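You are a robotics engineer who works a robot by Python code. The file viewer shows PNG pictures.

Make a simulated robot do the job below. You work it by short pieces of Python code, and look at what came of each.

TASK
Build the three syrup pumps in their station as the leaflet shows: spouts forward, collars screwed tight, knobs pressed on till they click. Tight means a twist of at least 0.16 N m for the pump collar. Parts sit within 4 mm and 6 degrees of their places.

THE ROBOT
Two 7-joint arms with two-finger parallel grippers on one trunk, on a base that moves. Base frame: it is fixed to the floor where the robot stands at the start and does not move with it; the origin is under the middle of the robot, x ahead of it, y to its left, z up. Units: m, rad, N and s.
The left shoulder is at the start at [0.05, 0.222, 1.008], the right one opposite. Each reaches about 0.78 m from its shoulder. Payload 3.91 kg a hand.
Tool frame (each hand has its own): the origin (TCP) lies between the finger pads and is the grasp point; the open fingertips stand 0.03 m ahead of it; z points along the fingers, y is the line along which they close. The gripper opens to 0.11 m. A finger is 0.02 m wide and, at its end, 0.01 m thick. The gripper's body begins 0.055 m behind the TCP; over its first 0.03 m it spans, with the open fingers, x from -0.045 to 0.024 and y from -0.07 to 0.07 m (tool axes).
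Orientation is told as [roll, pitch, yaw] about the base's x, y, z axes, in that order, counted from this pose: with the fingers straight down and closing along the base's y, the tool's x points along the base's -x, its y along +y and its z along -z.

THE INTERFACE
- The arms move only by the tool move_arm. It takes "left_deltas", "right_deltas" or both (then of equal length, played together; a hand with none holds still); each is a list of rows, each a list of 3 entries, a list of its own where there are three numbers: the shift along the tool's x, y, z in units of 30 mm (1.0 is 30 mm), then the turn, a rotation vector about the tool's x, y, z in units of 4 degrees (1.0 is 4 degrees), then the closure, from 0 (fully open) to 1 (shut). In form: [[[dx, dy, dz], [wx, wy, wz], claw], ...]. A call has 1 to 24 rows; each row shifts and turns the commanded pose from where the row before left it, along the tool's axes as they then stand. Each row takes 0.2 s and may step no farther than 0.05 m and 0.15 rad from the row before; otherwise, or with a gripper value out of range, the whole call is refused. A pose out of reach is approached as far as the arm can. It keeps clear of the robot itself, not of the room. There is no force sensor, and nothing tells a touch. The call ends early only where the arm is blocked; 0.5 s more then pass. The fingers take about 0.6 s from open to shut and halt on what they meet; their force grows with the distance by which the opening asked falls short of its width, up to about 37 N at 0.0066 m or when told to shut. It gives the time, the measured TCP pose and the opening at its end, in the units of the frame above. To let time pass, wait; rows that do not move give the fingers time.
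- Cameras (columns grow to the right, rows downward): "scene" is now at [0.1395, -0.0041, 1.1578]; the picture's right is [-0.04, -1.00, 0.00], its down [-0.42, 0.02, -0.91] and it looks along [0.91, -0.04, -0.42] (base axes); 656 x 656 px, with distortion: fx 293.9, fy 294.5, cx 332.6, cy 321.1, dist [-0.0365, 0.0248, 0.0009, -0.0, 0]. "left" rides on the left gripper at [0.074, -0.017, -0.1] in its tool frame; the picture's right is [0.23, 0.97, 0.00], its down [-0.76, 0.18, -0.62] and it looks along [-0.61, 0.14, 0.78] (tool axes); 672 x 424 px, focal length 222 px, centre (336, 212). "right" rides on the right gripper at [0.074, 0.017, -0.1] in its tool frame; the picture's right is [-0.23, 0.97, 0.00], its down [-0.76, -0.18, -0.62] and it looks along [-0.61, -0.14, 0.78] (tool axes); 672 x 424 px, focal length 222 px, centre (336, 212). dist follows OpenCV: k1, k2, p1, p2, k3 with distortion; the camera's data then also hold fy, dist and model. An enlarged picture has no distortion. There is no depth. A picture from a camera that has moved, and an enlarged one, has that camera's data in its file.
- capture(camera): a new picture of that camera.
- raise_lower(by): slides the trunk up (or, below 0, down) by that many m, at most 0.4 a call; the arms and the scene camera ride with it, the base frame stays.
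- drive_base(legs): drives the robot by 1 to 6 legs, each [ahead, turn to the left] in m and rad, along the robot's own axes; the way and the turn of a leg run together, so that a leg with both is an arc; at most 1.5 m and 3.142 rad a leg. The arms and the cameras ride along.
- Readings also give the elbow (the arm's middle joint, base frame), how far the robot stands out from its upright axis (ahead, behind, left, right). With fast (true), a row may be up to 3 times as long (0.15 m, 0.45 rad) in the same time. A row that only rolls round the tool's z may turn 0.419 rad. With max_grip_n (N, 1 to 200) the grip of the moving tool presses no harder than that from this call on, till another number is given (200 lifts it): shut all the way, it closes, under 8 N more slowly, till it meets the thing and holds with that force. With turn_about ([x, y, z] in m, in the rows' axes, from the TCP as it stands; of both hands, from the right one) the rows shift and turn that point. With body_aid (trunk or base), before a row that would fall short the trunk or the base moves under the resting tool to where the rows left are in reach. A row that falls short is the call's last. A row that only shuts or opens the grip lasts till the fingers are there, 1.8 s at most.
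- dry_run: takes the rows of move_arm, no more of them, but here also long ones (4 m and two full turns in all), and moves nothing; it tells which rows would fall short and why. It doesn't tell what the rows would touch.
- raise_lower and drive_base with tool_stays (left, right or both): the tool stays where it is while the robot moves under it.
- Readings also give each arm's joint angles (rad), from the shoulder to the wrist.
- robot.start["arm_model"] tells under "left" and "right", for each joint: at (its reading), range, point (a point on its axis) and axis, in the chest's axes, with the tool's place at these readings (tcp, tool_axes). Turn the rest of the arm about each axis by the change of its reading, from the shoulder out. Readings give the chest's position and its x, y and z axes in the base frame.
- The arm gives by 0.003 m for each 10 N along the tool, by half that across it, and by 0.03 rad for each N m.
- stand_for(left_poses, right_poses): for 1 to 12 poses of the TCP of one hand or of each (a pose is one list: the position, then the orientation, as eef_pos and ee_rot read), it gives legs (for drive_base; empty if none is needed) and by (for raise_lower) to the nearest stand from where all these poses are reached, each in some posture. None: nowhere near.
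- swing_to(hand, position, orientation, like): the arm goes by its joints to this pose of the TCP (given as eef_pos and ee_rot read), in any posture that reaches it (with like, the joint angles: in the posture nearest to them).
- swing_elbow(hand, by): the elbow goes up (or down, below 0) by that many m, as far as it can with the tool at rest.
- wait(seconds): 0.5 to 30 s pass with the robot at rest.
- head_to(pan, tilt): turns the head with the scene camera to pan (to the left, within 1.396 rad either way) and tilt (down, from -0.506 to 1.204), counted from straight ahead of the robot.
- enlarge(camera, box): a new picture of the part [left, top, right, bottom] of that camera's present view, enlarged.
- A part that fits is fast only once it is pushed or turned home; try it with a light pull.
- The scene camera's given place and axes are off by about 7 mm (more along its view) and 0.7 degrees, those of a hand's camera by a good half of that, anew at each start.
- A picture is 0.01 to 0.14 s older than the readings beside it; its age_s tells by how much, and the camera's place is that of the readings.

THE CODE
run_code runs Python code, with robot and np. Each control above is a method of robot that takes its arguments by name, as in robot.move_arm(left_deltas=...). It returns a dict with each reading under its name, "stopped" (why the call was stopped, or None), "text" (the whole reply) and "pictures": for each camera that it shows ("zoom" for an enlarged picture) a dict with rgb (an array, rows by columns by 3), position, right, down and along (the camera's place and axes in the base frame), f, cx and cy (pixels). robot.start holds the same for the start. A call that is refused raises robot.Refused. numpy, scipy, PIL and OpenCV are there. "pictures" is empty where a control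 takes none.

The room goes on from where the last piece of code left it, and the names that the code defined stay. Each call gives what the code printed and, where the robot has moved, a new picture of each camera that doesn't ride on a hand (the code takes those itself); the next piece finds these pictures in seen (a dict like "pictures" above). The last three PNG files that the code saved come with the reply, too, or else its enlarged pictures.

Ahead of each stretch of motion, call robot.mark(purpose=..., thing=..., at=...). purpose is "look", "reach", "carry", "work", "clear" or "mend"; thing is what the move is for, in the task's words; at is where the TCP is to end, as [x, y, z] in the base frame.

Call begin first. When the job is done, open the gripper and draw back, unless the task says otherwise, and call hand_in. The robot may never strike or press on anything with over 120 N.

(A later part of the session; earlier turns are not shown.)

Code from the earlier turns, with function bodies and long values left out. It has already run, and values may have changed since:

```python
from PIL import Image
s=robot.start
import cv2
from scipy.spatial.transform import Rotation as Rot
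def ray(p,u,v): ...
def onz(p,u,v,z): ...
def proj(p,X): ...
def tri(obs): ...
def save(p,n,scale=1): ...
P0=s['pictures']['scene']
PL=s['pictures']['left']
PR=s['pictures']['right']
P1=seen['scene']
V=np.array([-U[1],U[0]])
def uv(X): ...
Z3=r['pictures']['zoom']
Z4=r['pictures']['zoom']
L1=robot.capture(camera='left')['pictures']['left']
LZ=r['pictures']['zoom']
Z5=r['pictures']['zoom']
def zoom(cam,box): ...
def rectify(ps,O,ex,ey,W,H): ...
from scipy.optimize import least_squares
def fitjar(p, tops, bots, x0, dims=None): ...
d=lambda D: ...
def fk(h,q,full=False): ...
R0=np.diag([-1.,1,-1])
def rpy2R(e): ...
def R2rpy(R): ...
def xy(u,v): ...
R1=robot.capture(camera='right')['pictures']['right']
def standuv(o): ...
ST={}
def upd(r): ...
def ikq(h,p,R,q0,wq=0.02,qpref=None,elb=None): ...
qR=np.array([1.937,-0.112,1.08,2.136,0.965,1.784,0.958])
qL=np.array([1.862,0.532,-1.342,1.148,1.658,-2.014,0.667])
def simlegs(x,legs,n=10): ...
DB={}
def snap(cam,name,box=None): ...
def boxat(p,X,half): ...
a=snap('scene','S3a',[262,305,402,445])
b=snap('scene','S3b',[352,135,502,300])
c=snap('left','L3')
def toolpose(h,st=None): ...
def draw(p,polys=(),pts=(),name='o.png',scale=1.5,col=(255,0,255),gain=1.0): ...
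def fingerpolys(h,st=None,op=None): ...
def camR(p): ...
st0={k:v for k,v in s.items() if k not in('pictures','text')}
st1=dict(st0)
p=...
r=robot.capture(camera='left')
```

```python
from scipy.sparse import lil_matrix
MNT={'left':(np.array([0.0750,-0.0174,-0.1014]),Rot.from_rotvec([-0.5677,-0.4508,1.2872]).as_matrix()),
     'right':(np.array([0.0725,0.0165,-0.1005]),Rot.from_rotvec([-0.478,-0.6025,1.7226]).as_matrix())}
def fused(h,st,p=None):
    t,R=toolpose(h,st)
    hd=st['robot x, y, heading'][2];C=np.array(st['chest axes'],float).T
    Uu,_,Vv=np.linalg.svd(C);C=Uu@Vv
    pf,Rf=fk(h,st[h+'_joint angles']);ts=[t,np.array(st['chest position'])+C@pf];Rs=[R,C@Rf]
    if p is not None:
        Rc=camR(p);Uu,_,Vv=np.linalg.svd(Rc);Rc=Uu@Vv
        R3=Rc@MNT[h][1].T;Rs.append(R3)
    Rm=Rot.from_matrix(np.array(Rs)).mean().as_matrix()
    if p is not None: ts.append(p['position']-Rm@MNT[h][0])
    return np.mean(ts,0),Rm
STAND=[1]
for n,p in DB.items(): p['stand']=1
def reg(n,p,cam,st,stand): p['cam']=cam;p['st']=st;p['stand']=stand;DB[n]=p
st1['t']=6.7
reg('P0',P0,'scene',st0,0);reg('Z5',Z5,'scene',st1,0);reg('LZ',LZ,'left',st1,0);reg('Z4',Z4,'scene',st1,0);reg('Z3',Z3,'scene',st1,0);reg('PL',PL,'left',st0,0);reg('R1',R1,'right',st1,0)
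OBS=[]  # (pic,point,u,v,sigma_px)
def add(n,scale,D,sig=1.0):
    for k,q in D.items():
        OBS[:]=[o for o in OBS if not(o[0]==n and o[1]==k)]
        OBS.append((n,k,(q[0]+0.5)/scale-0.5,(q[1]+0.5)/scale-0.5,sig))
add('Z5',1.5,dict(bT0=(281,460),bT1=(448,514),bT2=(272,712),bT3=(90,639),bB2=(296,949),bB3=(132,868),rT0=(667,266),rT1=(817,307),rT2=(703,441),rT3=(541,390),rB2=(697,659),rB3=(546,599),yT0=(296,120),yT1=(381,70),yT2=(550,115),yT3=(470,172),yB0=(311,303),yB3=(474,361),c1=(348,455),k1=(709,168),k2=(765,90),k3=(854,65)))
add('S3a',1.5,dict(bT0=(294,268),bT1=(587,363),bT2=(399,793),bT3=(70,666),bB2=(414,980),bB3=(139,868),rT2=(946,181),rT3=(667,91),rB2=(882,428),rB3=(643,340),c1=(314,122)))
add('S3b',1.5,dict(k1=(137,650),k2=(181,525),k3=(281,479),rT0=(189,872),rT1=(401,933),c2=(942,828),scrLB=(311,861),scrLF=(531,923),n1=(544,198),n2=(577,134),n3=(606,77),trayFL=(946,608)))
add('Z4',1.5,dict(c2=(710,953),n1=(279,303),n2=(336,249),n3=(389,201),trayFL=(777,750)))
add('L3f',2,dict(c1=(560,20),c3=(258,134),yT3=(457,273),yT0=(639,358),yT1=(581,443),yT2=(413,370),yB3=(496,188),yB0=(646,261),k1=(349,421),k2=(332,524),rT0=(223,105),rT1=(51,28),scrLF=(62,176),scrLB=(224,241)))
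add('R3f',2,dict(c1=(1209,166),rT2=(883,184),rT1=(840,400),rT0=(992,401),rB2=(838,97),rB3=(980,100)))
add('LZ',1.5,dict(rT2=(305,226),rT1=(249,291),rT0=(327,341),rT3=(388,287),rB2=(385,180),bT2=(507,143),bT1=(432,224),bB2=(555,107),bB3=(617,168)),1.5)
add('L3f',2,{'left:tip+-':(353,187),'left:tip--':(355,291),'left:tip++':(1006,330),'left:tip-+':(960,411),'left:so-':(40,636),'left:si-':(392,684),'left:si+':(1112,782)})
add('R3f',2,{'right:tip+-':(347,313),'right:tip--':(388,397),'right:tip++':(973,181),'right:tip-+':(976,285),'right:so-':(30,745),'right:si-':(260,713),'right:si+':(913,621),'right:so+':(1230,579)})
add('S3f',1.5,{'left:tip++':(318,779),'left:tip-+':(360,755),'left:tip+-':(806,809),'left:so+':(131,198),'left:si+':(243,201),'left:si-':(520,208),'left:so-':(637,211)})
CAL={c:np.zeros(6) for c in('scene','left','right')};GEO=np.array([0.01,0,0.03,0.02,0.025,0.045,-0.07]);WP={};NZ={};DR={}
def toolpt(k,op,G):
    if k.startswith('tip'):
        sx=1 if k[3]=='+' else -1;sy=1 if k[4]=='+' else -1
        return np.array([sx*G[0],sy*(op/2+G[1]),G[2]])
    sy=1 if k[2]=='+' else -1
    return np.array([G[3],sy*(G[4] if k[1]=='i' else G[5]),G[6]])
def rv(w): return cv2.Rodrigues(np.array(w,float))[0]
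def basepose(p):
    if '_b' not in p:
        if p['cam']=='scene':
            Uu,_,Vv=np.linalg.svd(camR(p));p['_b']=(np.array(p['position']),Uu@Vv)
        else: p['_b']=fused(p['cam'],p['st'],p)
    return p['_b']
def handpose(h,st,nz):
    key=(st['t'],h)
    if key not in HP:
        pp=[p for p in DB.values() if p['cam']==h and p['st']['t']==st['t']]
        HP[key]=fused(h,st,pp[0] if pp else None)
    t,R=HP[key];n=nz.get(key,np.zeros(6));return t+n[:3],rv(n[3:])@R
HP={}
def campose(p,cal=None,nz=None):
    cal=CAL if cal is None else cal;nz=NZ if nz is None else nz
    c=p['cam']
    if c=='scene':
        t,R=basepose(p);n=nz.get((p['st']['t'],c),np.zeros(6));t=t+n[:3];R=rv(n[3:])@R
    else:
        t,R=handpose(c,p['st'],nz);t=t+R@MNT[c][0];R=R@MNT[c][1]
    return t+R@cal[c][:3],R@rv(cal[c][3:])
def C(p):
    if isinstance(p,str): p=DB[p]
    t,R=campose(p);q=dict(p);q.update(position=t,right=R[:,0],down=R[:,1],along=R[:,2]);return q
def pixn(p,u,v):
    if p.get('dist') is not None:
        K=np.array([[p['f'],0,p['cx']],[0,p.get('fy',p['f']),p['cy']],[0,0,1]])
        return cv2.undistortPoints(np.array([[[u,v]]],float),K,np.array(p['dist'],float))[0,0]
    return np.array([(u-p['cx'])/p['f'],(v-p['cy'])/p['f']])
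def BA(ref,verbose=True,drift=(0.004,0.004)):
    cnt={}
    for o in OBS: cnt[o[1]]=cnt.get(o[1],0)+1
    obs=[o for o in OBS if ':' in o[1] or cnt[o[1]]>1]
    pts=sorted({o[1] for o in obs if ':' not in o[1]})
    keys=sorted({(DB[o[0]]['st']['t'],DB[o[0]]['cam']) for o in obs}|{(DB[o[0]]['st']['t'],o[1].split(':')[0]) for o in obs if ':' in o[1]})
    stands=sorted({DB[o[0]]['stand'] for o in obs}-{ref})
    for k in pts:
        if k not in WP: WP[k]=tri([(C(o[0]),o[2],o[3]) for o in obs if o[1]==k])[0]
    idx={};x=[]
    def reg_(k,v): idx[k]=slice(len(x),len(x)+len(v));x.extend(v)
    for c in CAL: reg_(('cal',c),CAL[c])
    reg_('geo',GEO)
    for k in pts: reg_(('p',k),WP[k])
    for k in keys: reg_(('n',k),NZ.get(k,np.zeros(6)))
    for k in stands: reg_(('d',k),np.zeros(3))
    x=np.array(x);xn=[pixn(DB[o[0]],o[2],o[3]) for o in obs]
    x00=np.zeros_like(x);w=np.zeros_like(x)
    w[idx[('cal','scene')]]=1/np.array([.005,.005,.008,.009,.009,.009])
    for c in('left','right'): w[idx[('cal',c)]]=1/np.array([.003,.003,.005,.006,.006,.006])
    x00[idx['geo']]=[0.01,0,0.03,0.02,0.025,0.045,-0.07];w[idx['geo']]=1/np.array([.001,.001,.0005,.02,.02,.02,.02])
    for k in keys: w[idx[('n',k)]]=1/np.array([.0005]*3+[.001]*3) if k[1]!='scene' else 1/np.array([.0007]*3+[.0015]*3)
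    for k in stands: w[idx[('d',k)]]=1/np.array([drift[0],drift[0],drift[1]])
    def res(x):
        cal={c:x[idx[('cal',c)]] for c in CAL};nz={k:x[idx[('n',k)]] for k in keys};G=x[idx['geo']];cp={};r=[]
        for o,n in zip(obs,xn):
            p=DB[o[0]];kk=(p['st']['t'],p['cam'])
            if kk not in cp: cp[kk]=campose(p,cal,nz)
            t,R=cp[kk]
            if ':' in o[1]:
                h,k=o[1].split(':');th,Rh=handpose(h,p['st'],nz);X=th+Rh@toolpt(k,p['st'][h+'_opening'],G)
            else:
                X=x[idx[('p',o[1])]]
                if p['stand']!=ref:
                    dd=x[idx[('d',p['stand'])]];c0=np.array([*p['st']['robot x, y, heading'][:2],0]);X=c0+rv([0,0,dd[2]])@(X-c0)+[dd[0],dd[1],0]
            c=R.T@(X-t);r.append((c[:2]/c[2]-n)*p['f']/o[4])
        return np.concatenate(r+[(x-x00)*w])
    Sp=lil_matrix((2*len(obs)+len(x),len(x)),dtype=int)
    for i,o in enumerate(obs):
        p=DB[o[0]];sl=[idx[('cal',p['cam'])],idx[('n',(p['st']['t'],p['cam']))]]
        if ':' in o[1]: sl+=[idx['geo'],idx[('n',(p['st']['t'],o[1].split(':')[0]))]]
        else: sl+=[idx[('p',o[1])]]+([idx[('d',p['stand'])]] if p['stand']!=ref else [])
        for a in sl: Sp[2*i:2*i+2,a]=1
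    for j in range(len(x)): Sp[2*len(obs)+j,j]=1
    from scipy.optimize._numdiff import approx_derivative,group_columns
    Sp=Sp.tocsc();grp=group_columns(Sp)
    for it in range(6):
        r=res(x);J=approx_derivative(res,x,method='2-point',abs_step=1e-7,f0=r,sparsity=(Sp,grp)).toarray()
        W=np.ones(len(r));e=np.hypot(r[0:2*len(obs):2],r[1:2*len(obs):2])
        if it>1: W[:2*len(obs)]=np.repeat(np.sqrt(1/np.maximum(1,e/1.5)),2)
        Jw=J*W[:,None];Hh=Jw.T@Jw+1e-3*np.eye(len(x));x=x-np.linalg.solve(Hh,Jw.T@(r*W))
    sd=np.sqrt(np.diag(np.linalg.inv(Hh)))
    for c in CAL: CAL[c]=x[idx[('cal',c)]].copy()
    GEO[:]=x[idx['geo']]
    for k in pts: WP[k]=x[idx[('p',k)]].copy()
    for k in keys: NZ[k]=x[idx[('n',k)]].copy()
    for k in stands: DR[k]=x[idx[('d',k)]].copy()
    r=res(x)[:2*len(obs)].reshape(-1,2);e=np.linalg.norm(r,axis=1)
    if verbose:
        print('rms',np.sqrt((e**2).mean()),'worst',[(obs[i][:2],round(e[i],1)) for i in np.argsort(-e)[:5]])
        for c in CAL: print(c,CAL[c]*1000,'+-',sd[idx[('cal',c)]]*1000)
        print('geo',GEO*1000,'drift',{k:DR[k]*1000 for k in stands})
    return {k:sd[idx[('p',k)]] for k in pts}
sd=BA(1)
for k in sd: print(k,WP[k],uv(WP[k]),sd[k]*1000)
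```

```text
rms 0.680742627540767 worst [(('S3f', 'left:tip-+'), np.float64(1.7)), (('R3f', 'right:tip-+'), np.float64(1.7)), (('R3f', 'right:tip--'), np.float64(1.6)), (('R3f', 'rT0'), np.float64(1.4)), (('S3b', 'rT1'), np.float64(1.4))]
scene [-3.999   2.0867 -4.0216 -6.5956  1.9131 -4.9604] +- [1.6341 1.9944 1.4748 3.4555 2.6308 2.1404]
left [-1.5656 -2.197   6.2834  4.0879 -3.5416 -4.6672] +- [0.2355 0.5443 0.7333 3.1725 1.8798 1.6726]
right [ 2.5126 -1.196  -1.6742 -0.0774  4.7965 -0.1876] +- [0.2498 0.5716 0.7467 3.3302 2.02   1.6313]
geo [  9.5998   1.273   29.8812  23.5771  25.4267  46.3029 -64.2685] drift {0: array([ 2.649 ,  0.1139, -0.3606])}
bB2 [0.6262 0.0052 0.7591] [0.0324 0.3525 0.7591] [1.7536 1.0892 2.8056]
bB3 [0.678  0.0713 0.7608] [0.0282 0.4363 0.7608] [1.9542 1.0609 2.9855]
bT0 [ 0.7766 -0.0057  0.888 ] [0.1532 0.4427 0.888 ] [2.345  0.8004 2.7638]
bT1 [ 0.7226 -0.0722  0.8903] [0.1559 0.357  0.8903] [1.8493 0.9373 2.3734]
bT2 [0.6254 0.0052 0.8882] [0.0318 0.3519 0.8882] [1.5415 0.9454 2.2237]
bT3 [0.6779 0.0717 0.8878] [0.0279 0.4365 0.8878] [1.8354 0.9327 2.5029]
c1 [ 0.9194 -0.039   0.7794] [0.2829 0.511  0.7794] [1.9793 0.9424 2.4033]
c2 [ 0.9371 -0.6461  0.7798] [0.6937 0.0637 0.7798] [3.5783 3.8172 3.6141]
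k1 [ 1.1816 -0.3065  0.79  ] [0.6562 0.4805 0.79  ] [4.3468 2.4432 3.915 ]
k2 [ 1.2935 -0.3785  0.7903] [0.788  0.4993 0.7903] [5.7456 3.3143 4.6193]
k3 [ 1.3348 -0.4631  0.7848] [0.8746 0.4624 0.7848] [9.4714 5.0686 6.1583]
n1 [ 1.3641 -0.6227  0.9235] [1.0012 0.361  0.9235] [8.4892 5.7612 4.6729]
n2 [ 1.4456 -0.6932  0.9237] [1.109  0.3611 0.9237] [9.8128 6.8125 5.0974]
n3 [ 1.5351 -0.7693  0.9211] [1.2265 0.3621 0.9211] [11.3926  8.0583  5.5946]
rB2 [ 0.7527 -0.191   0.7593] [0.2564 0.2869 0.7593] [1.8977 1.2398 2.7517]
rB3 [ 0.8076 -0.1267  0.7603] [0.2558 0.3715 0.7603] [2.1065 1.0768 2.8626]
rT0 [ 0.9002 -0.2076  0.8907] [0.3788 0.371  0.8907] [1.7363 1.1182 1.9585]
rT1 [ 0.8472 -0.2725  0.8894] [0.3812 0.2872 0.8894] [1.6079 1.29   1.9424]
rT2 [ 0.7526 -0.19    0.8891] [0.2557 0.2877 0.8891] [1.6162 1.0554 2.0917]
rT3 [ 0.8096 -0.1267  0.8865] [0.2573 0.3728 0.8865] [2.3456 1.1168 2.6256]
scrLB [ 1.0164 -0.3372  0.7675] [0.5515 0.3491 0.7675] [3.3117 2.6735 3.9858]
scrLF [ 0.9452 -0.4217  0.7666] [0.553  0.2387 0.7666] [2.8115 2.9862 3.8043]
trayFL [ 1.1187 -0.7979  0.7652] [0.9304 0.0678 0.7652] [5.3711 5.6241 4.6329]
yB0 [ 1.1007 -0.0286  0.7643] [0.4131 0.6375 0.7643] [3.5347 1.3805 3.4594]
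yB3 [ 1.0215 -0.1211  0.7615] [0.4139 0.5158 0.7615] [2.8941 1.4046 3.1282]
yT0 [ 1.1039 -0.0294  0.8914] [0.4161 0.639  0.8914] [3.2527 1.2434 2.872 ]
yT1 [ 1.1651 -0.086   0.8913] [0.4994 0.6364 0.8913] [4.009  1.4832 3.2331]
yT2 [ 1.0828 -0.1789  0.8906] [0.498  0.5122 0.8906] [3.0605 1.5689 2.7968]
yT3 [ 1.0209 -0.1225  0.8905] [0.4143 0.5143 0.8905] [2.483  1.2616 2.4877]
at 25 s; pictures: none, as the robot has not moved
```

```python
ZT=0.760
CLAW={'left':0.0,'right':0.0}
def clawfor(op): return float(np.clip(1-op/0.11,0,1))
def cur(h): return fused(h,ST)
def slerpR(Ra,Rb,t): return Ra@rv(Rot.from_matrix(Ra.T@Rb).as_rotvec()*t)
def densepath(start,wps,blend=0.04):
    # start,(wps): (pos,R); returns dense positions, rotations with rounded corners
    P=[np.array(start[0],float)]+[np.array(w[0],float) for w in wps];Rs=[start[1]]
    for w in wps: Rs.append(Rs[-1] if w[1] is None else w[1])
    pts=[];par=[];n=len(P)-1;L=[np.linalg.norm(P[i+1]-P[i])+1e-9 for i in range(n)]
    b=[0]+[min(blend,0.45*L[i-1],0.45*L[i]) for i in range(1,n)]+[0]
    for i in range(n):
        for t in np.linspace(b[i]/L[i],1-b[i+1]/L[i],40): pts.append(P[i]+(P[i+1]-P[i])*t);par.append(i+t)
        if i<n-1:
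            A=P[i+1]-(P[i+1]-P[i])*b[i+1]/L[i];B=P[i+1]+(P[i+2]-P[i+1])*b[i+1]/L[i+1]
            for t in np.linspace(0,1,22)[1:-1]:
                pts.append((1-t)**2*A+2*t*(1-t)*P[i+1]+t*t*B);par.append((1-t)*(i+1-b[i+1]/L[i])+t*(i+1+b[i+1]/L[i+1]))
    def Rat(sv):
        i=min(int(sv),n-1);return slerpR(Rs[i],Rs[i+1],sv-i)
    return np.array(pts),np.array(par),Rat
def plan(h,wps,v=0.2,w=0.6,blend=0.04,start=None,n=None,acc=0.5):
    start=cur(h) if start is None else start
    pts,par,Rat=densepath(start,wps,blend);RR=[Rat(x) for x in par]
    dt=[max(np.linalg.norm(pts[i+1]-pts[i])/v,np.linalg.norm(Rot.from_matrix(RR[i].T@RR[i+1]).as_rotvec())/w,1e-7) for i in range(len(pts)-1)]
    S=np.r_[0,np.cumsum(dt)];T=S[-1];ta=min(acc,T)
    N=max(2,int(np.ceil((T+ta)/0.2))) if n is None else n
    tt=np.linspace(0,N*0.2,400);ta=min(acc,N*0.1);vel=np.minimum(1,np.minimum(tt,tt[-1]-tt)/ta);cs=np.r_[0,np.cumsum((vel[1:]+vel[:-1])/2)];cs/=cs[-1]
    sk=np.interp(np.arange(N+1)*0.2,tt,cs)*T
    return [(np.array([np.interp(x,S,pts[:,j]) for j in range(3)]),Rat(np.interp(x,S,par))) for x in sk]
def rows(poses,c0,c1=None,span=(0,0.7)):
    out=[];N=len(poses)-1;c1=c0 if c1 is None else c1
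    for i in range(N):
        (p,R),(q,Q)=poses[i],poses[i+1]
        f=np.clip(((i+1)/N-span[0])/(span[1]-span[0]),0,1)
        out.append([(R.T@(q-p)/0.03).tolist(),(np.degrees(Rot.from_matrix(R.T@Q).as_rotvec())/4).tolist(),float(c0+(c1-c0)*f)])
    return out
def brief():
    for h in('left','right'):
        t,R=cur(h);print(h,t,'uv',uv(t)[:2],'rpy',np.degrees(R2rpy(R)).round(2),'op',ST[h+'_opening'],'elbow',uv(ST[h+'_elbow']).round(3),'q',ST[h+'_joint angles'])
    print('t',ST['t'],'chest',ST['chest position'],'stopped',ST['stopped'])
def send(D,**kw):
    N=len(next(iter(D.values())))
    for a in range(0,N,24):
        r=upd(robot.move_arm(**{h+'_deltas':D[h][a:a+24] for h in D},**kw))
        for h in D: CLAW[h]=D[h][min(a+23,N-1)][2]
        extra=[k for k in r if k not in KNOWN]
        if extra or r['stopped']: print('!!',r['stopped'],{k:r[k] for k in extra});return r
    return r
KNOWN=set(ST.keys())-{'stopped in leg 2'}|{'pictures','text','stopped'}
def go(moves,check=True,dry=False,quiet=False,span=(0,0.7),kw={},**pk):
    # moves: {hand:(waypoints,opening or None)}
    N=max(len(plan(h,m[0],**pk))-1 for h,m in moves.items())
    D={h:rows(plan(h,m[0],n=N,**pk),CLAW[h],None if m[1] is None else clawfor(m[1]),span) for h,m in moves.items()}
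    if check or dry:
        Dd=D if N<=24 else {h:rows(plan(h,m[0],n=24,**pk),CLAW[h]) for h,m in moves.items()}
        o=robot.dry_run(**{h+'_deltas':Dd[h] for h in D})
        if 'short' in o['text'] and 'would fall short' in o['text'] or dry:
            print('DRY:',N,o['text']);return None
    r=send(D,**kw)
    if not quiet: brief()
    return r
def grip(h,op,force=None):
    kw={} if force is None else dict(max_grip_n=force)
    r=send({h:[[[0,0,0],[0,0,0],clawfor(op)]]},**kw);print(h,'opening',ST[h+'_opening']);return r
def Rt(yaw,tilt=0,roll=0):
    # yaw in base frame (rad); tilt>0: fingers point forward (away from the camera side)
    return Rot.from_euler('xyz',[roll,-tilt,yaw]).as_matrix()@R0
print(Rt(0,0.3)[:,2])
bc=np.mean([WP['bT%d'%i] for i in range(4)],0);e=WP['bT0']+WP['bT1']-WP['bT2']-WP['bT3'];byaw=np.arctan2(e[1],e[0]);print(bc,byaw)
robot.mark(purpose='reach',thing='brown jar',at=[bc[0],bc[1],0.877])
r=go({'right':([([bc[0],bc[1],1.13],Rt(byaw)),([bc[0],bc[1],0.985],None)],None)},blend=0.05)
p=snap('right','R4');draw(p,name='r.png',gain=1.3)
```

```text
[ 0.2955  0.     -0.9553]
[ 0.7006 -0.0002  0.8886] -0.6683633569787223
!! None {"right joints allow a turn about the tool's z of": [1.222, -4.712]}
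left [0.8865 0.0434 1.2439] uv [0.2041 0.5517] rpy [ -0.01  -0.01 -25.6 ] op 0.1097 elbow [-0.045  0.634  1.31 ] q [1.857, 0.532, -1.34, 1.152, 1.656, -2.012, 0.667]
right [ 0.6993 -0.0012  0.9855] uv [0.0918 0.3954] rpy [  0.25   0.15 -38.08] op 0.11 elbow [0.147 0.114 1.213] q [1.527, -0.023, -1.702, 1.527, 1.534, -1.435, 1.775]
t 28.1 chest [0.3262, 0.0769, 1.2299] stopped None
at 28 s; pictures: scene, r.png
```

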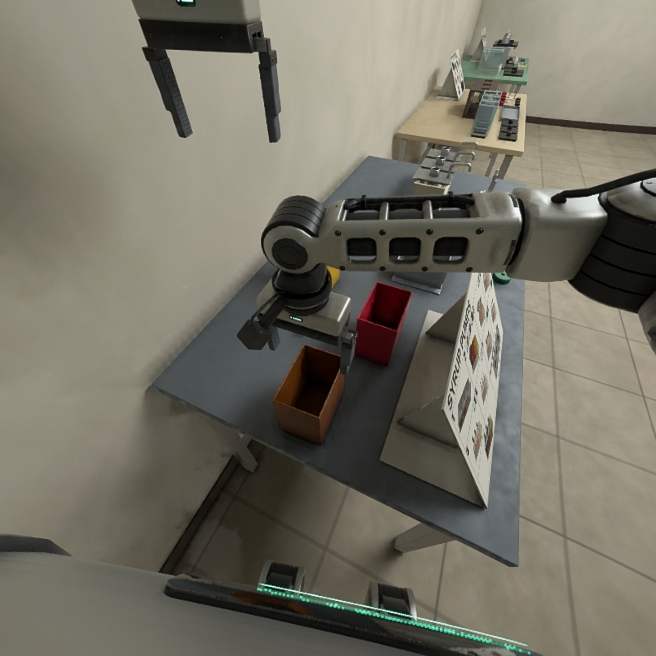

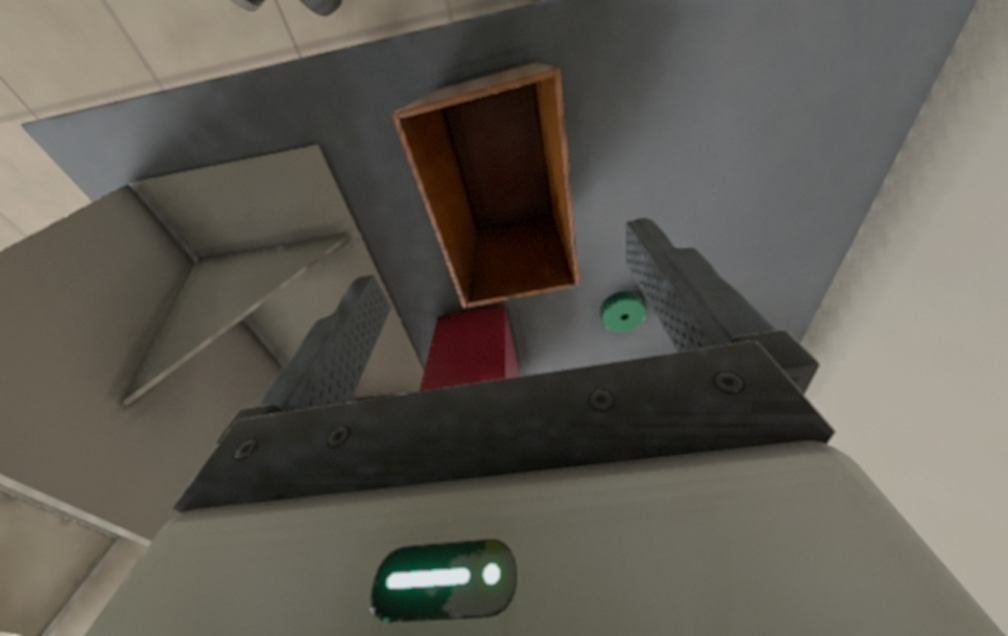

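```python
KNOWN|={"right joints allow a turn about the tool's z of","left joints allow a turn about the tool's z of"}
_snap0=snap
def snap(cam,name,box=None):
    p=_snap0(cam,name,box);p['stand']=STAND[0];return p
DB['R4']['stand']=1
p=snap('right','R4a',[160,20,480,222])
draw(C(p),[[WP['bT%d'%i] for i in(0,1,2,3,0)]],[WP['c1']],name='r.png',scale=2,gain=1.3)
```

```text
at 28 s; pictures: r.png
```

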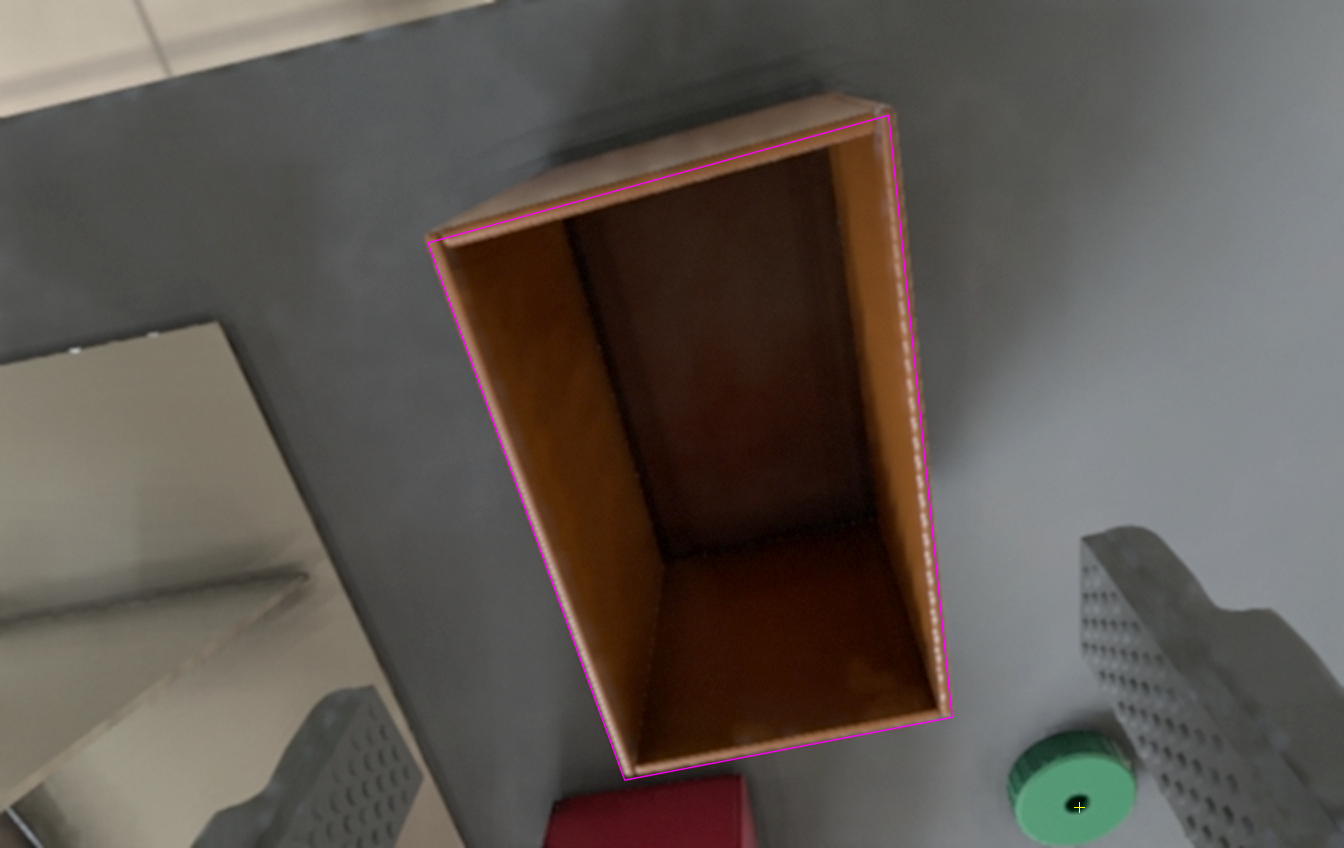

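```python
add('R4a',2,dict(bT2=(427,237),bT3=(895,107),bT0=(951,714),bT1=(626,778),c1=(1077,803)))
sd=BA(1)
bc=np.mean([WP['bT%d'%i] for i in range(4)],0);e=WP['bT0']+WP['bT1']-WP['bT2']-WP['bT3'];byaw=np.arctan2(e[1],e[0]);print(bc,byaw,WP['c1'])
r=go({'right':([([bc[0],bc[1],0.880],Rt(byaw))],None)},v=0.15)
r=grip('right',0,force=20);brief()
p=snap('right','R5');draw(C(p),[[WP['bT%d'%i] for i in(0,1,2,3,0)]],name='r.png',gain=1.3)
```

```text
rms 0.6939080005444368 worst [(('S3f', 'left:tip-+'), np.float64(2.0)), (('R3f', 'right:tip-+'), np.float64(1.7)), (('R3f', 'right:tip--'), np.float64(1.6)), (('R3f', 'rT0'), np.float64(1.5)), (('S3b', 'rT1'), np.float64(1.4))]
scene [-4.9114  0.4197 -4.1679 -9.7026  2.8143 -4.1221] +- [1.2143 1.7375 1.2341 3.0227 2.2398 1.806 ]
left [-1.5799 -2.0663  6.687   5.4358 -3.2472 -4.2802] +- [0.216  0.4794 0.6203 2.5957 1.7181 1.5901]
right [ 2.4422 -1.1124 -1.2589  0.7091  5.4099 -0.5284] +- [0.2158 0.504  0.6289 2.8439 1.7984 1.5138]
geo [  9.5753   1.1258  29.8949  23.4731  25.3262  46.125  -64.09  ] drift {0: array([ 2.2277, -0.2109, -0.1765])}
[0.7006 0.0004 0.8886] -0.6722171389230102 [ 0.919  -0.0386  0.7785]
left [0.8862 0.0442 1.2435] uv [0.2033 0.5521] rpy [ -0.02  -0.05 -25.55] op 0.1097 elbow [-0.045  0.632  1.308] q [1.861, 0.531, -1.34, 1.147, 1.656, -2.014, 0.665]
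right [ 0.6998 -0.0001  0.8791] uv [0.0914 0.3966] rpy [ -0.37  -0.07 -38.66] op 0.11 elbow [0.13  0.129 1.161] q [1.363, -0.08, -1.871, 1.381, 1.414, -1.264, 1.745]
t 30.0 chest [0.3251, 0.0779, 1.2272] stopped None
right opening 0.0858
left [0.8862 0.0442 1.2436] uv [0.2033 0.5521] rpy [ -0.02  -0.05 -25.56] op 0.1097 elbow [-0.045  0.632  1.308] q [1.861, 0.531, -1.34, 1.147, 1.656, -2.014, 0.665]
right [ 0.7    -0.0002  0.8791] uv [0.0917 0.3967] rpy [ -0.3   -0.06 -38.58] op 0.0858 elbow [0.133 0.127 1.158] q [1.363, -0.08, -1.871, 1.381, 1.412, -1.264, 1.744]
t 31.3 chest [0.3251, 0.0779, 1.2272] stopped None
at 31 s; pictures: scene, r.png
```

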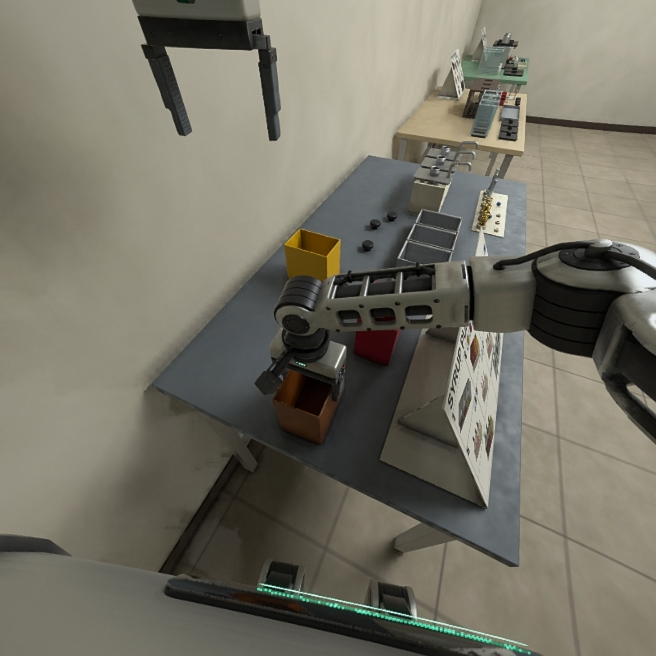

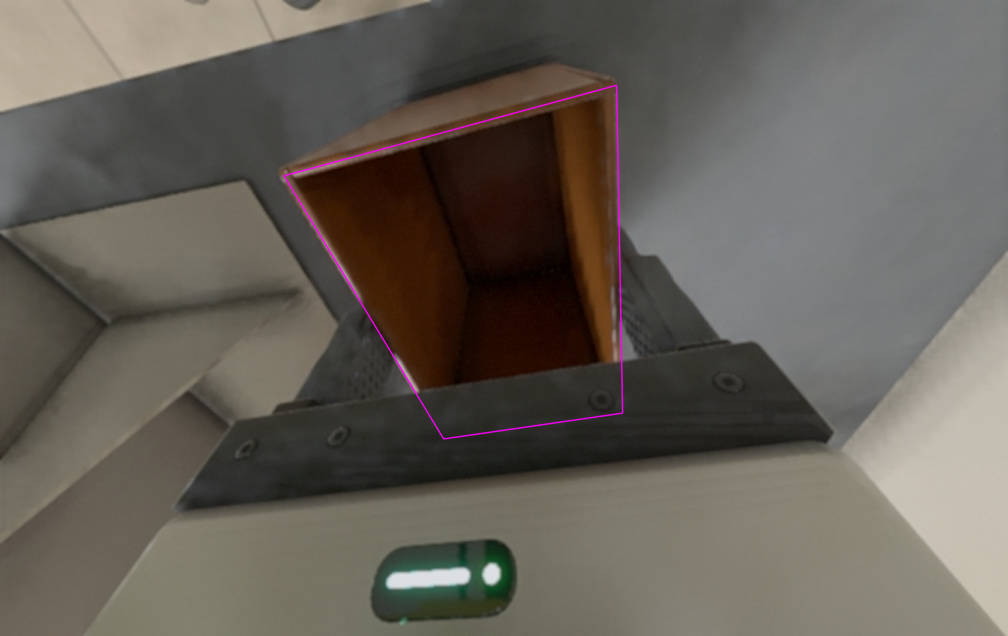

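```python
tb,Rb=cur('right');JB_in_tool=Rb.T@(np.array([bc[0],bc[1],ZT])-tb);print(JB_in_tool)
def W(u,v,z): return np.array([*xy(u,v),z])
robot.mark(purpose='carry',thing='brown jar',at=W(0.64,0.29,0.885).tolist())
r=go({'right':([([bc[0],bc[1],0.97],None),(W(0.10,0.335,1.19),Rt(-0.55)),(W(0.175,0.13,1.195),Rt(-0.448))],None)},blend=0.05)
c1=WP['c1'].copy();c1[2]=ZT+0.0125
yawc=-0.448-0.15;Rc1=Rt(yawc,np.radians(15));tc1=c1-Rc1[:,2]*0.022
robot.mark(purpose='reach',thing='pump collar at the rear',at=tc1.tolist())
if r: r=go({'left':([(tc1+[0,0,0.2]-Rc1[:,2]*0.05,Rc1),(tc1-Rc1[:,2]*0.07,Rc1)],0.085)},blend=0.05)
p=snap('left','L6');draw(C(p),[],[WP['c1']],name='l.png',gain=1.2)
```

```text
[0.0001 0.0015 0.119 ]
left [0.886  0.044  1.2437] uv [0.2033 0.5519] rpy [  0.02  -0.02 -25.56] op 0.1097 elbow [-0.043  0.633  1.307] q [1.864, 0.529, -1.34, 1.143, 1.656, -2.018, 0.663]
right [ 0.588  -0.2552  1.1956] uv [0.174  0.1306] rpy [ -0.09   0.19 -25.8 ] op 0.0858 elbow [ 0.109 -0.137  1.308] q [1.941, 0.838, -1.475, 1.916, 1.941, -1.831, 1.143]
t 34.9 chest [0.3249, 0.0775, 1.226] stopped None
left [ 0.8975 -0.0247  0.8617] uv [0.257  0.5075] rpy [ -0.03 -15.   -34.26] op 0.085 elbow [-0.037  0.623  1.138] q [1.248, 0.483, -1.669, 1.237, 1.192, -1.045, 0.723]
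right [ 0.5882 -0.2551  1.1956] uv [0.174  0.1308] rpy [ -0.1    0.12 -25.8 ] op 0.0858 elbow [ 0.111 -0.14   1.305] q [1.937, 0.84, -1.477, 1.922, 1.937, -1.826, 1.145]
t 37.9 chest [0.3251, 0.0772, 1.2286] stopped None
at 38 s; pictures: scene, l.png
```

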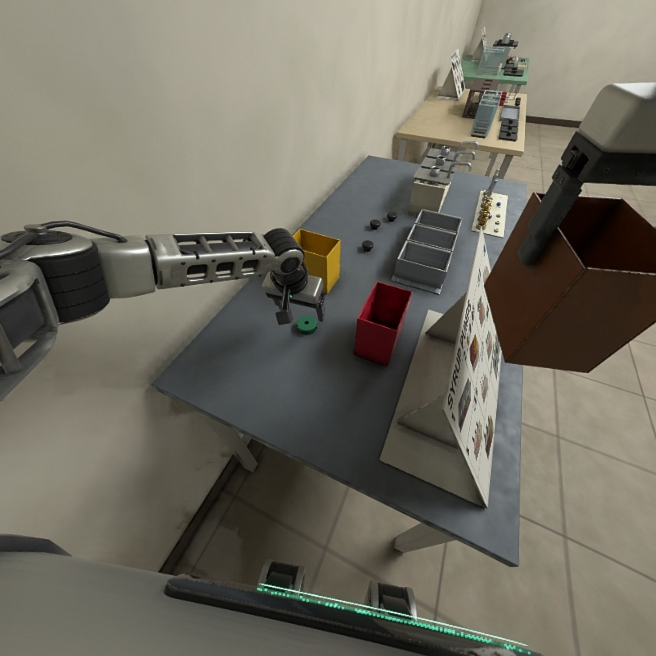

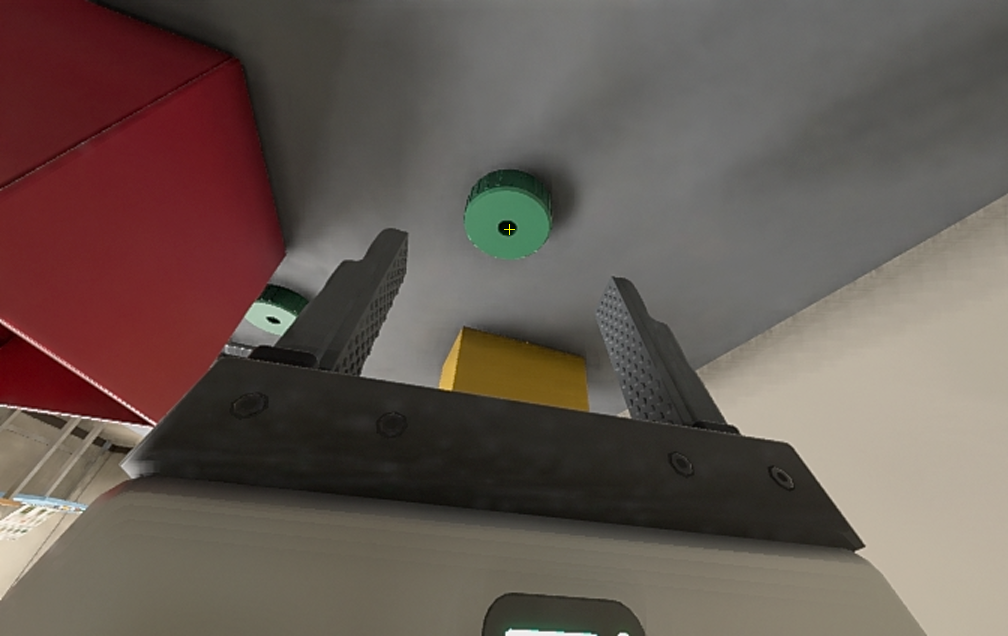

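```python
def circ(c,r,R=np.eye(3),n=48):
    a=np.linspace(0,2*np.pi,n+1);return np.array(c)+(np.c_[r*np.cos(a),r*np.sin(a),0*a])@R.T
def zat(cam,name,X,half):
    full=snap(cam,name+'_full');return snap(cam,name,boxat(C(full),X,half))
p=zat('left','L6a',WP['c1'],70)
c=WP['c1']
draw(C(p),[circ(c,0.025),circ([c[0],c[1],ZT],0.026),circ(c,0.005)],name='l.png',scale=2,gain=1.2)
p2=snap('left','L6b',[156,100,516,327]);draw(C(p2),fingerpolys('left'),name='z1.png',scale=2,gain=1.4)
```

```text
at 38 s; pictures: l.png, z1.png
```

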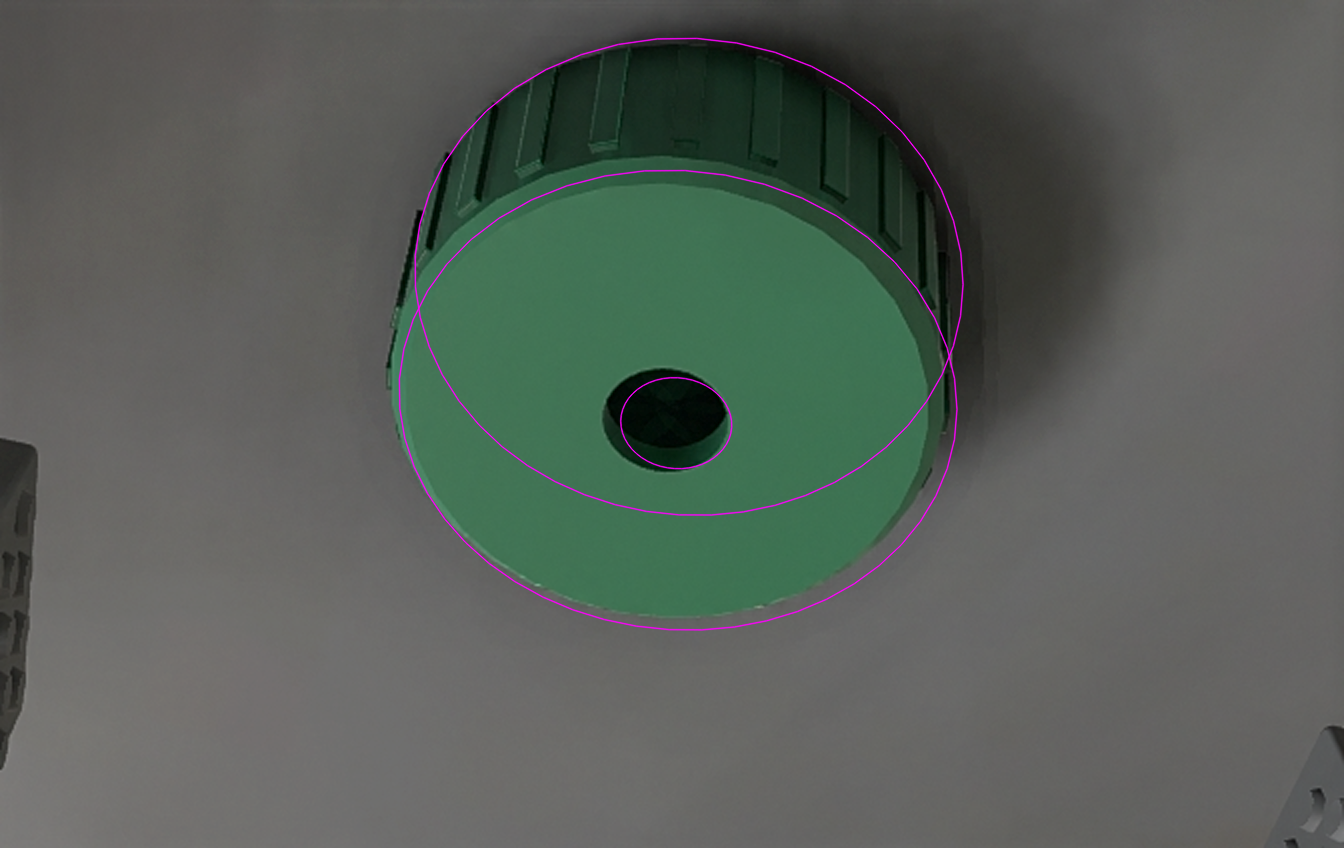

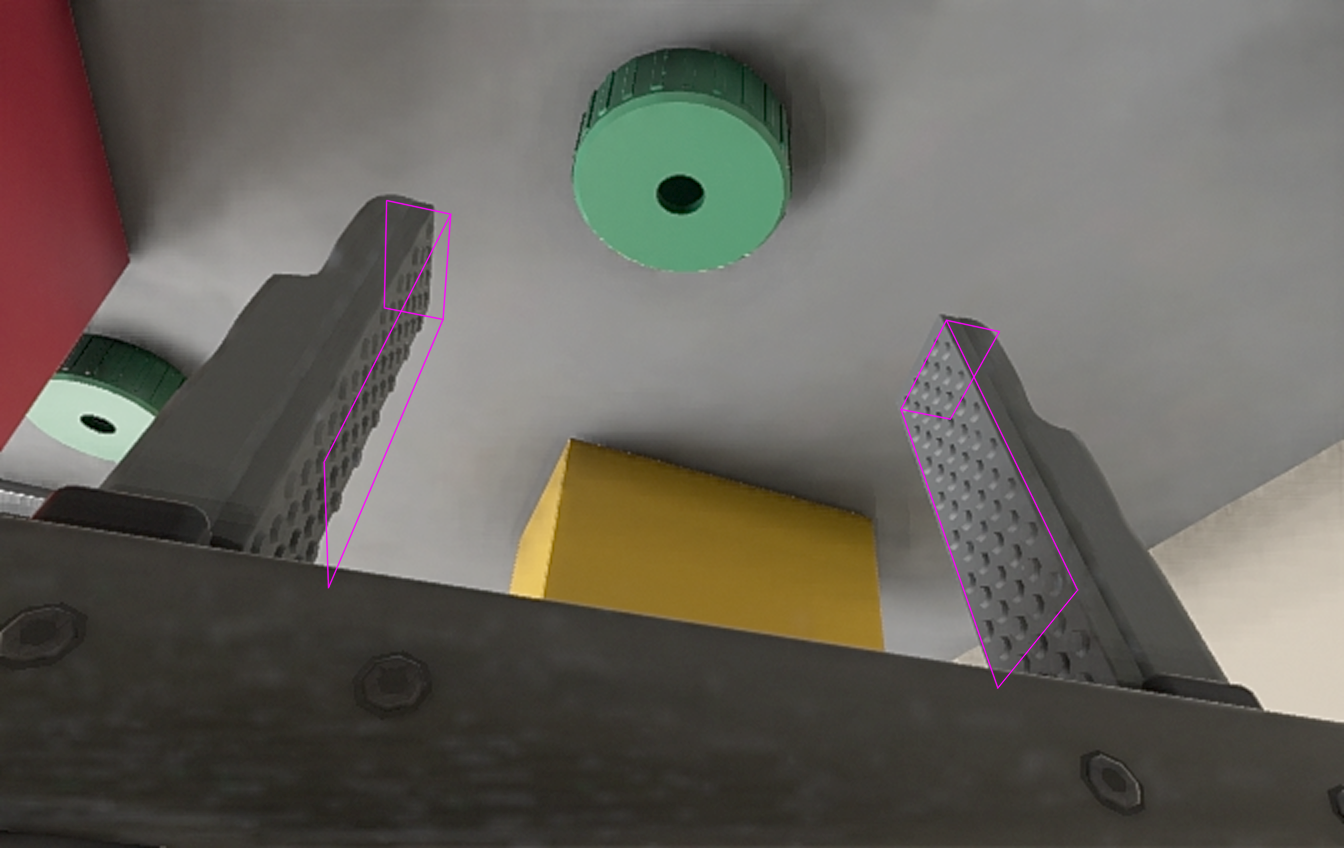

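```python
add('L6a',2,dict(c1=(665,420)),1.5)
add('L6b',2,{'left:tip+-':(433,206),'left:tip++':(942,315),'left:tip-+':(901,407),'left:si-':(392,684),'left:si+':(1112,782),'c3':(97,423),'yB3':(570,439),'yB0':(873,517)})
sd=BA(1);print(WP['c1'],WP['c3'],WP['yB3'],WP['rB3'])
def fingerpolys(h,st=None,op=None):
    st=ST if st is None else st
    t,R=handpose(h,st,NZ);o=(st[h+'_opening'] if op is None else op)/2+GEO[1];out=[]
    for sg in (1,-1):
        face=np.array([[0.0096,sg*o,0.03],[0.0096,sg*o,-0.03],[-0.0096,sg*o,-0.03],[-0.0096,sg*o,0.03],[0.0096,sg*o,0.03]])
        out+= [face@R.T+t]
    return out
c1=WP['c1'].copy();c1[2]=ZT+0.0125;tc1=c1-Rc1[:,2]*0.022
r=go({'left':([(tc1,Rc1)],0.07)},v=0.12)
r=grip('left',0,force=20)
tl,Rl=cur('left');C1_in_tool=Rl.T@(np.array([c1[0],c1[1],ZT])-tl);C1_R=Rl.copy();print(C1_in_tool,tl)
p=zat('left','L7',WP['c1'],110);c=WP['c1'];draw(C(p),[circ(c,0.0235),circ(c,0.0057)]+fingerpolys('left'),name='l.png',scale=2,gain=1.2)
```

```text
rms 0.7600571120265153 worst [(('L6b', 'left:tip-+'), np.float64(3.4)), (('S3f', 'left:tip-+'), np.float64(2.3)), (('R3f', 'right:tip--'), np.float64(1.6)), (('R3f', 'right:tip-+'), np.float64(1.5)), (('R3f', 'right:tip++'), np.float64(1.5))]
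scene [ -5.1373  -0.0872  -4.4066 -10.8482   3.7037  -4.3339] +- [1.1714 1.5631 1.2009 2.3984 2.0721 1.7802]
left [-1.5222 -2.008   6.7631  6.7088 -3.8165 -4.2925] +- [0.1837 0.4409 0.5964 2.1039 1.489  1.382 ]
right [ 2.506  -1.0899 -1.1598  1.2129  4.6196 -0.5457] +- [0.1976 0.4529 0.6067 2.1336 1.6164 1.476 ]
geo [  9.6099   1.13    29.9057  23.4683  25.3084  46.0803 -64.0406] drift {0: array([ 2.029 , -0.357 , -0.1927])}
[ 0.9183 -0.0389  0.7786] [ 0.9433 -0.2617  0.7779] [ 1.0189 -0.1216  0.7609] [ 0.8069 -0.1266  0.7592]
left [ 0.9144 -0.036   0.7922] uv [0.2772 0.51  ] rpy [ -0.16 -14.76 -34.14] op 0.0699 elbow [-0.025  0.578  1.103] q [1.119, 0.311, -1.642, 0.867, 1.216, -0.911, 0.545]
right [ 0.5883 -0.2551  1.1956] uv [0.1741 0.1308] rpy [ -0.1    0.18 -25.8 ] op 0.0858 elbow [ 0.111 -0.14   1.305] q [1.937, 0.84, -1.477, 1.922, 1.937, -1.826, 1.145]
t 39.6 chest [0.3252, 0.0772, 1.2286] stopped None
left opening 0.049
[0.0041 0.     0.0329] [ 0.9145 -0.0364  0.7928]
at 41 s; pictures: scene, l.png
```

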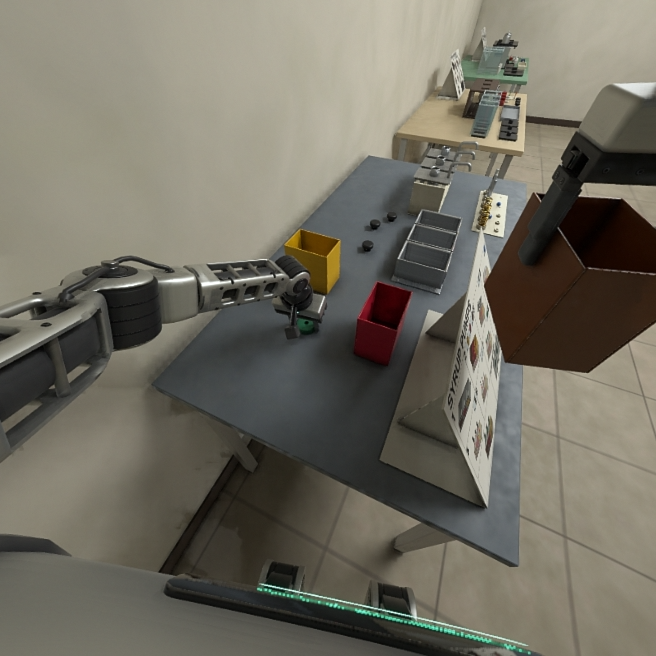

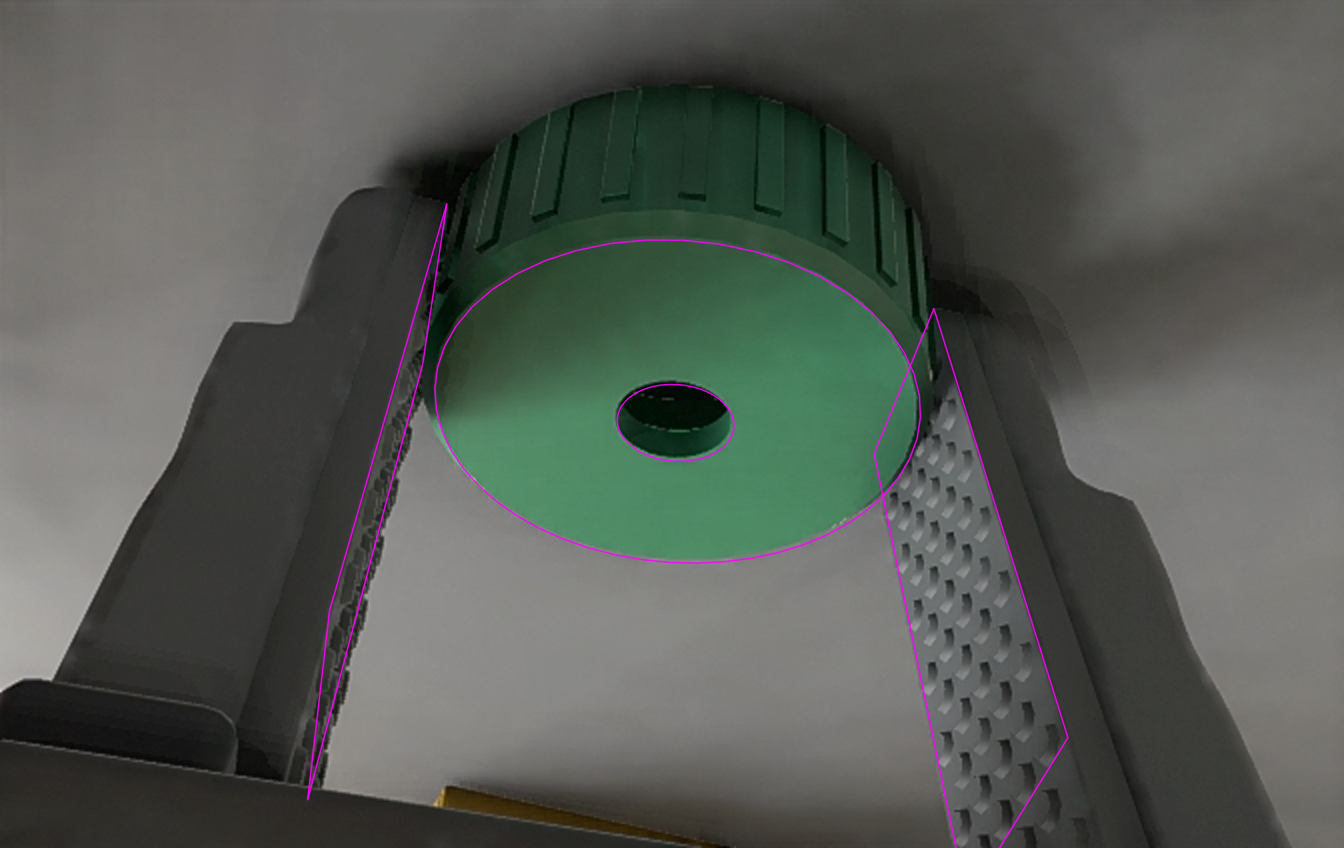

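```python
add('L7',2,dict(c1=(675,420)),3)
def RB(a,l,z):
    x,y,th=ST['robot x, y, heading'];return np.array([x+a*np.cos(th)-l*np.sin(th),y+a*np.sin(th)+l*np.cos(th),z])
def here(): 
    x,y,th=ST['robot x, y, heading'];return np.array([*uv([x,y,0])[:2],th+np.radians(40.9)])
robot.mark(purpose='carry',thing='pump collar and brown jar to the station',at=W(0.80,0.09,0.793).tolist())
r=go({'left':([(tl+[0,0,0.08],None),(RB(0.45,0.2,1.13),Rt(-0.448,np.radians(15)))],None)},blend=0.05)
x1=here();print(x1)
def mk(z): return [[-0.2,-np.pi/2-x1[2]],[0.27,0],[0.46*np.pi/2,np.pi/2],[z[0],0],[z[1],np.radians(60)]]
so=least_squares(lambda z:simlegs(x1,mk(z),20)[-1][:2]-[0.75,-0.19],[0.3,0.3]);legs=[[float(a),float(b)] for a,b in mk(so.x)];print(legs)
tr=simlegs(x1,legs,6)
for u,v,th in tr: print(round(u,3),round(v,3),round(np.degrees(th)),'leg dist',round(np.hypot(u-0.05,v-0.05),3))
```

```text
left [0.8187 0.0601 1.1303] uv [0.1419 0.52  ] rpy [ -0.08 -15.01 -25.7 ] op 0.049 elbow [-0.114  0.701  1.259] q [1.714, 0.876, -1.452, 1.937, 1.511, -1.621, 1.054]
right [ 0.5883 -0.2548  1.1957] uv [0.1739 0.1311] rpy [ -0.08   0.19 -25.89] op 0.0858 elbow [ 0.111 -0.137  1.308] q [1.939, 0.838, -1.477, 1.918, 1.939, -1.827, 1.145]
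t 43.9 chest [0.3248, 0.0778, 1.2277] stopped None
[-0.2397  0.2099  0.2658]
[[-0.2, -1.8366359908605774], [0.27, 0.0], [0.7225663103256524, 1.5707963267948966], [0.27725642951854024, 0.0], [0.4713455404146822, 1.0471975511965976]]
-0.24 0.21 15 leg dist 0.331
-0.273 0.206 -2 leg dist 0.359
-0.306 0.213 -20 leg dist 0.391
-0.335 0.229 -37 leg dist 0.424
-0.358 0.253 -55 leg dist 0.455
-0.373 0.282 -72 leg dist 0.482
-0.378 0.315 -90 leg dist 0.503
-0.378 0.27 -90 leg dist 0.481
-0.378 0.225 -90 leg dist 0.462
-0.378 0.18 -90 leg dist 0.447
-0.378 0.135 -90 leg dist 0.436
-0.378 0.09 -90 leg dist 0.43
-0.378 0.045 -90 leg dist 0.428
-0.362 -0.074 -75 leg dist 0.43
-0.316 -0.185 -60 leg dist 0.435
-0.243 -0.281 -45 leg dist 0.442
-0.147 -0.354 -30 leg dist 0.45
-0.036 -0.4 -15 leg dist 0.458
0.084 -0.416 0 leg dist 0.467
0.13 -0.416 0 leg dist 0.473
0.176 -0.416 0 leg dist 0.483
0.222 -0.416 0 leg dist 0.497
0.268 -0.416 0 leg dist 0.515
0.315 -0.416 0 leg dist 0.536
0.361 -0.416 0 leg dist 0.56
0.439 -0.409 10 leg dist 0.602
0.515 -0.389 20 leg dist 0.639
0.586 -0.356 30 leg dist 0.672
0.651 -0.31 40 leg dist 0.7
0.706 -0.255 50 leg dist 0.723
0.751 -0.191 60 leg dist 0.741
at 44 s; pictures: scene
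```

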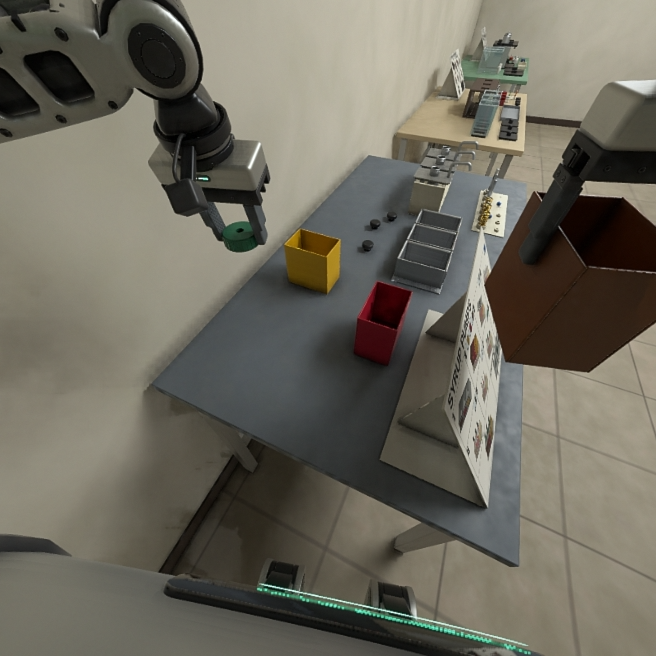

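```python
for p,q in [(PL,(580,0)),(L1,(545,0)),(R1,(0,0)),(R1,(200,0)),(R1,(380,0)),(P1,(655,400)),(P1,(655,540))]:
    print(uv(onz(p,*q,0)))
o,d=ray(L1,671,0);t=(0.8-uv(o)[1])/(d[:2]@V);print('wall seen to',uv(o+t*d))
o,d=ray(L1,671,200);t=(0.8-uv(o)[1])/(d[:2]@V);print('wall seen to',uv(o+t*d))
```

```text
[-1.0145  0.8229  0.    ]
[-1.0396  0.8181  0.    ]
[ 0.4963 -1.6624  0.    ]
[ 0.0914 -0.8947  0.    ]
[-0.2725 -0.2047  0.    ]
[-0.2076 -1.9549  0.    ]
[-0.4635 -1.2036  0.    ]
wall seen to [-0.9241  0.8     0.6015]
wall seen to [-0.5027  0.8     1.0899]
at 44 s; pictures: none, as the robot has not moved
```

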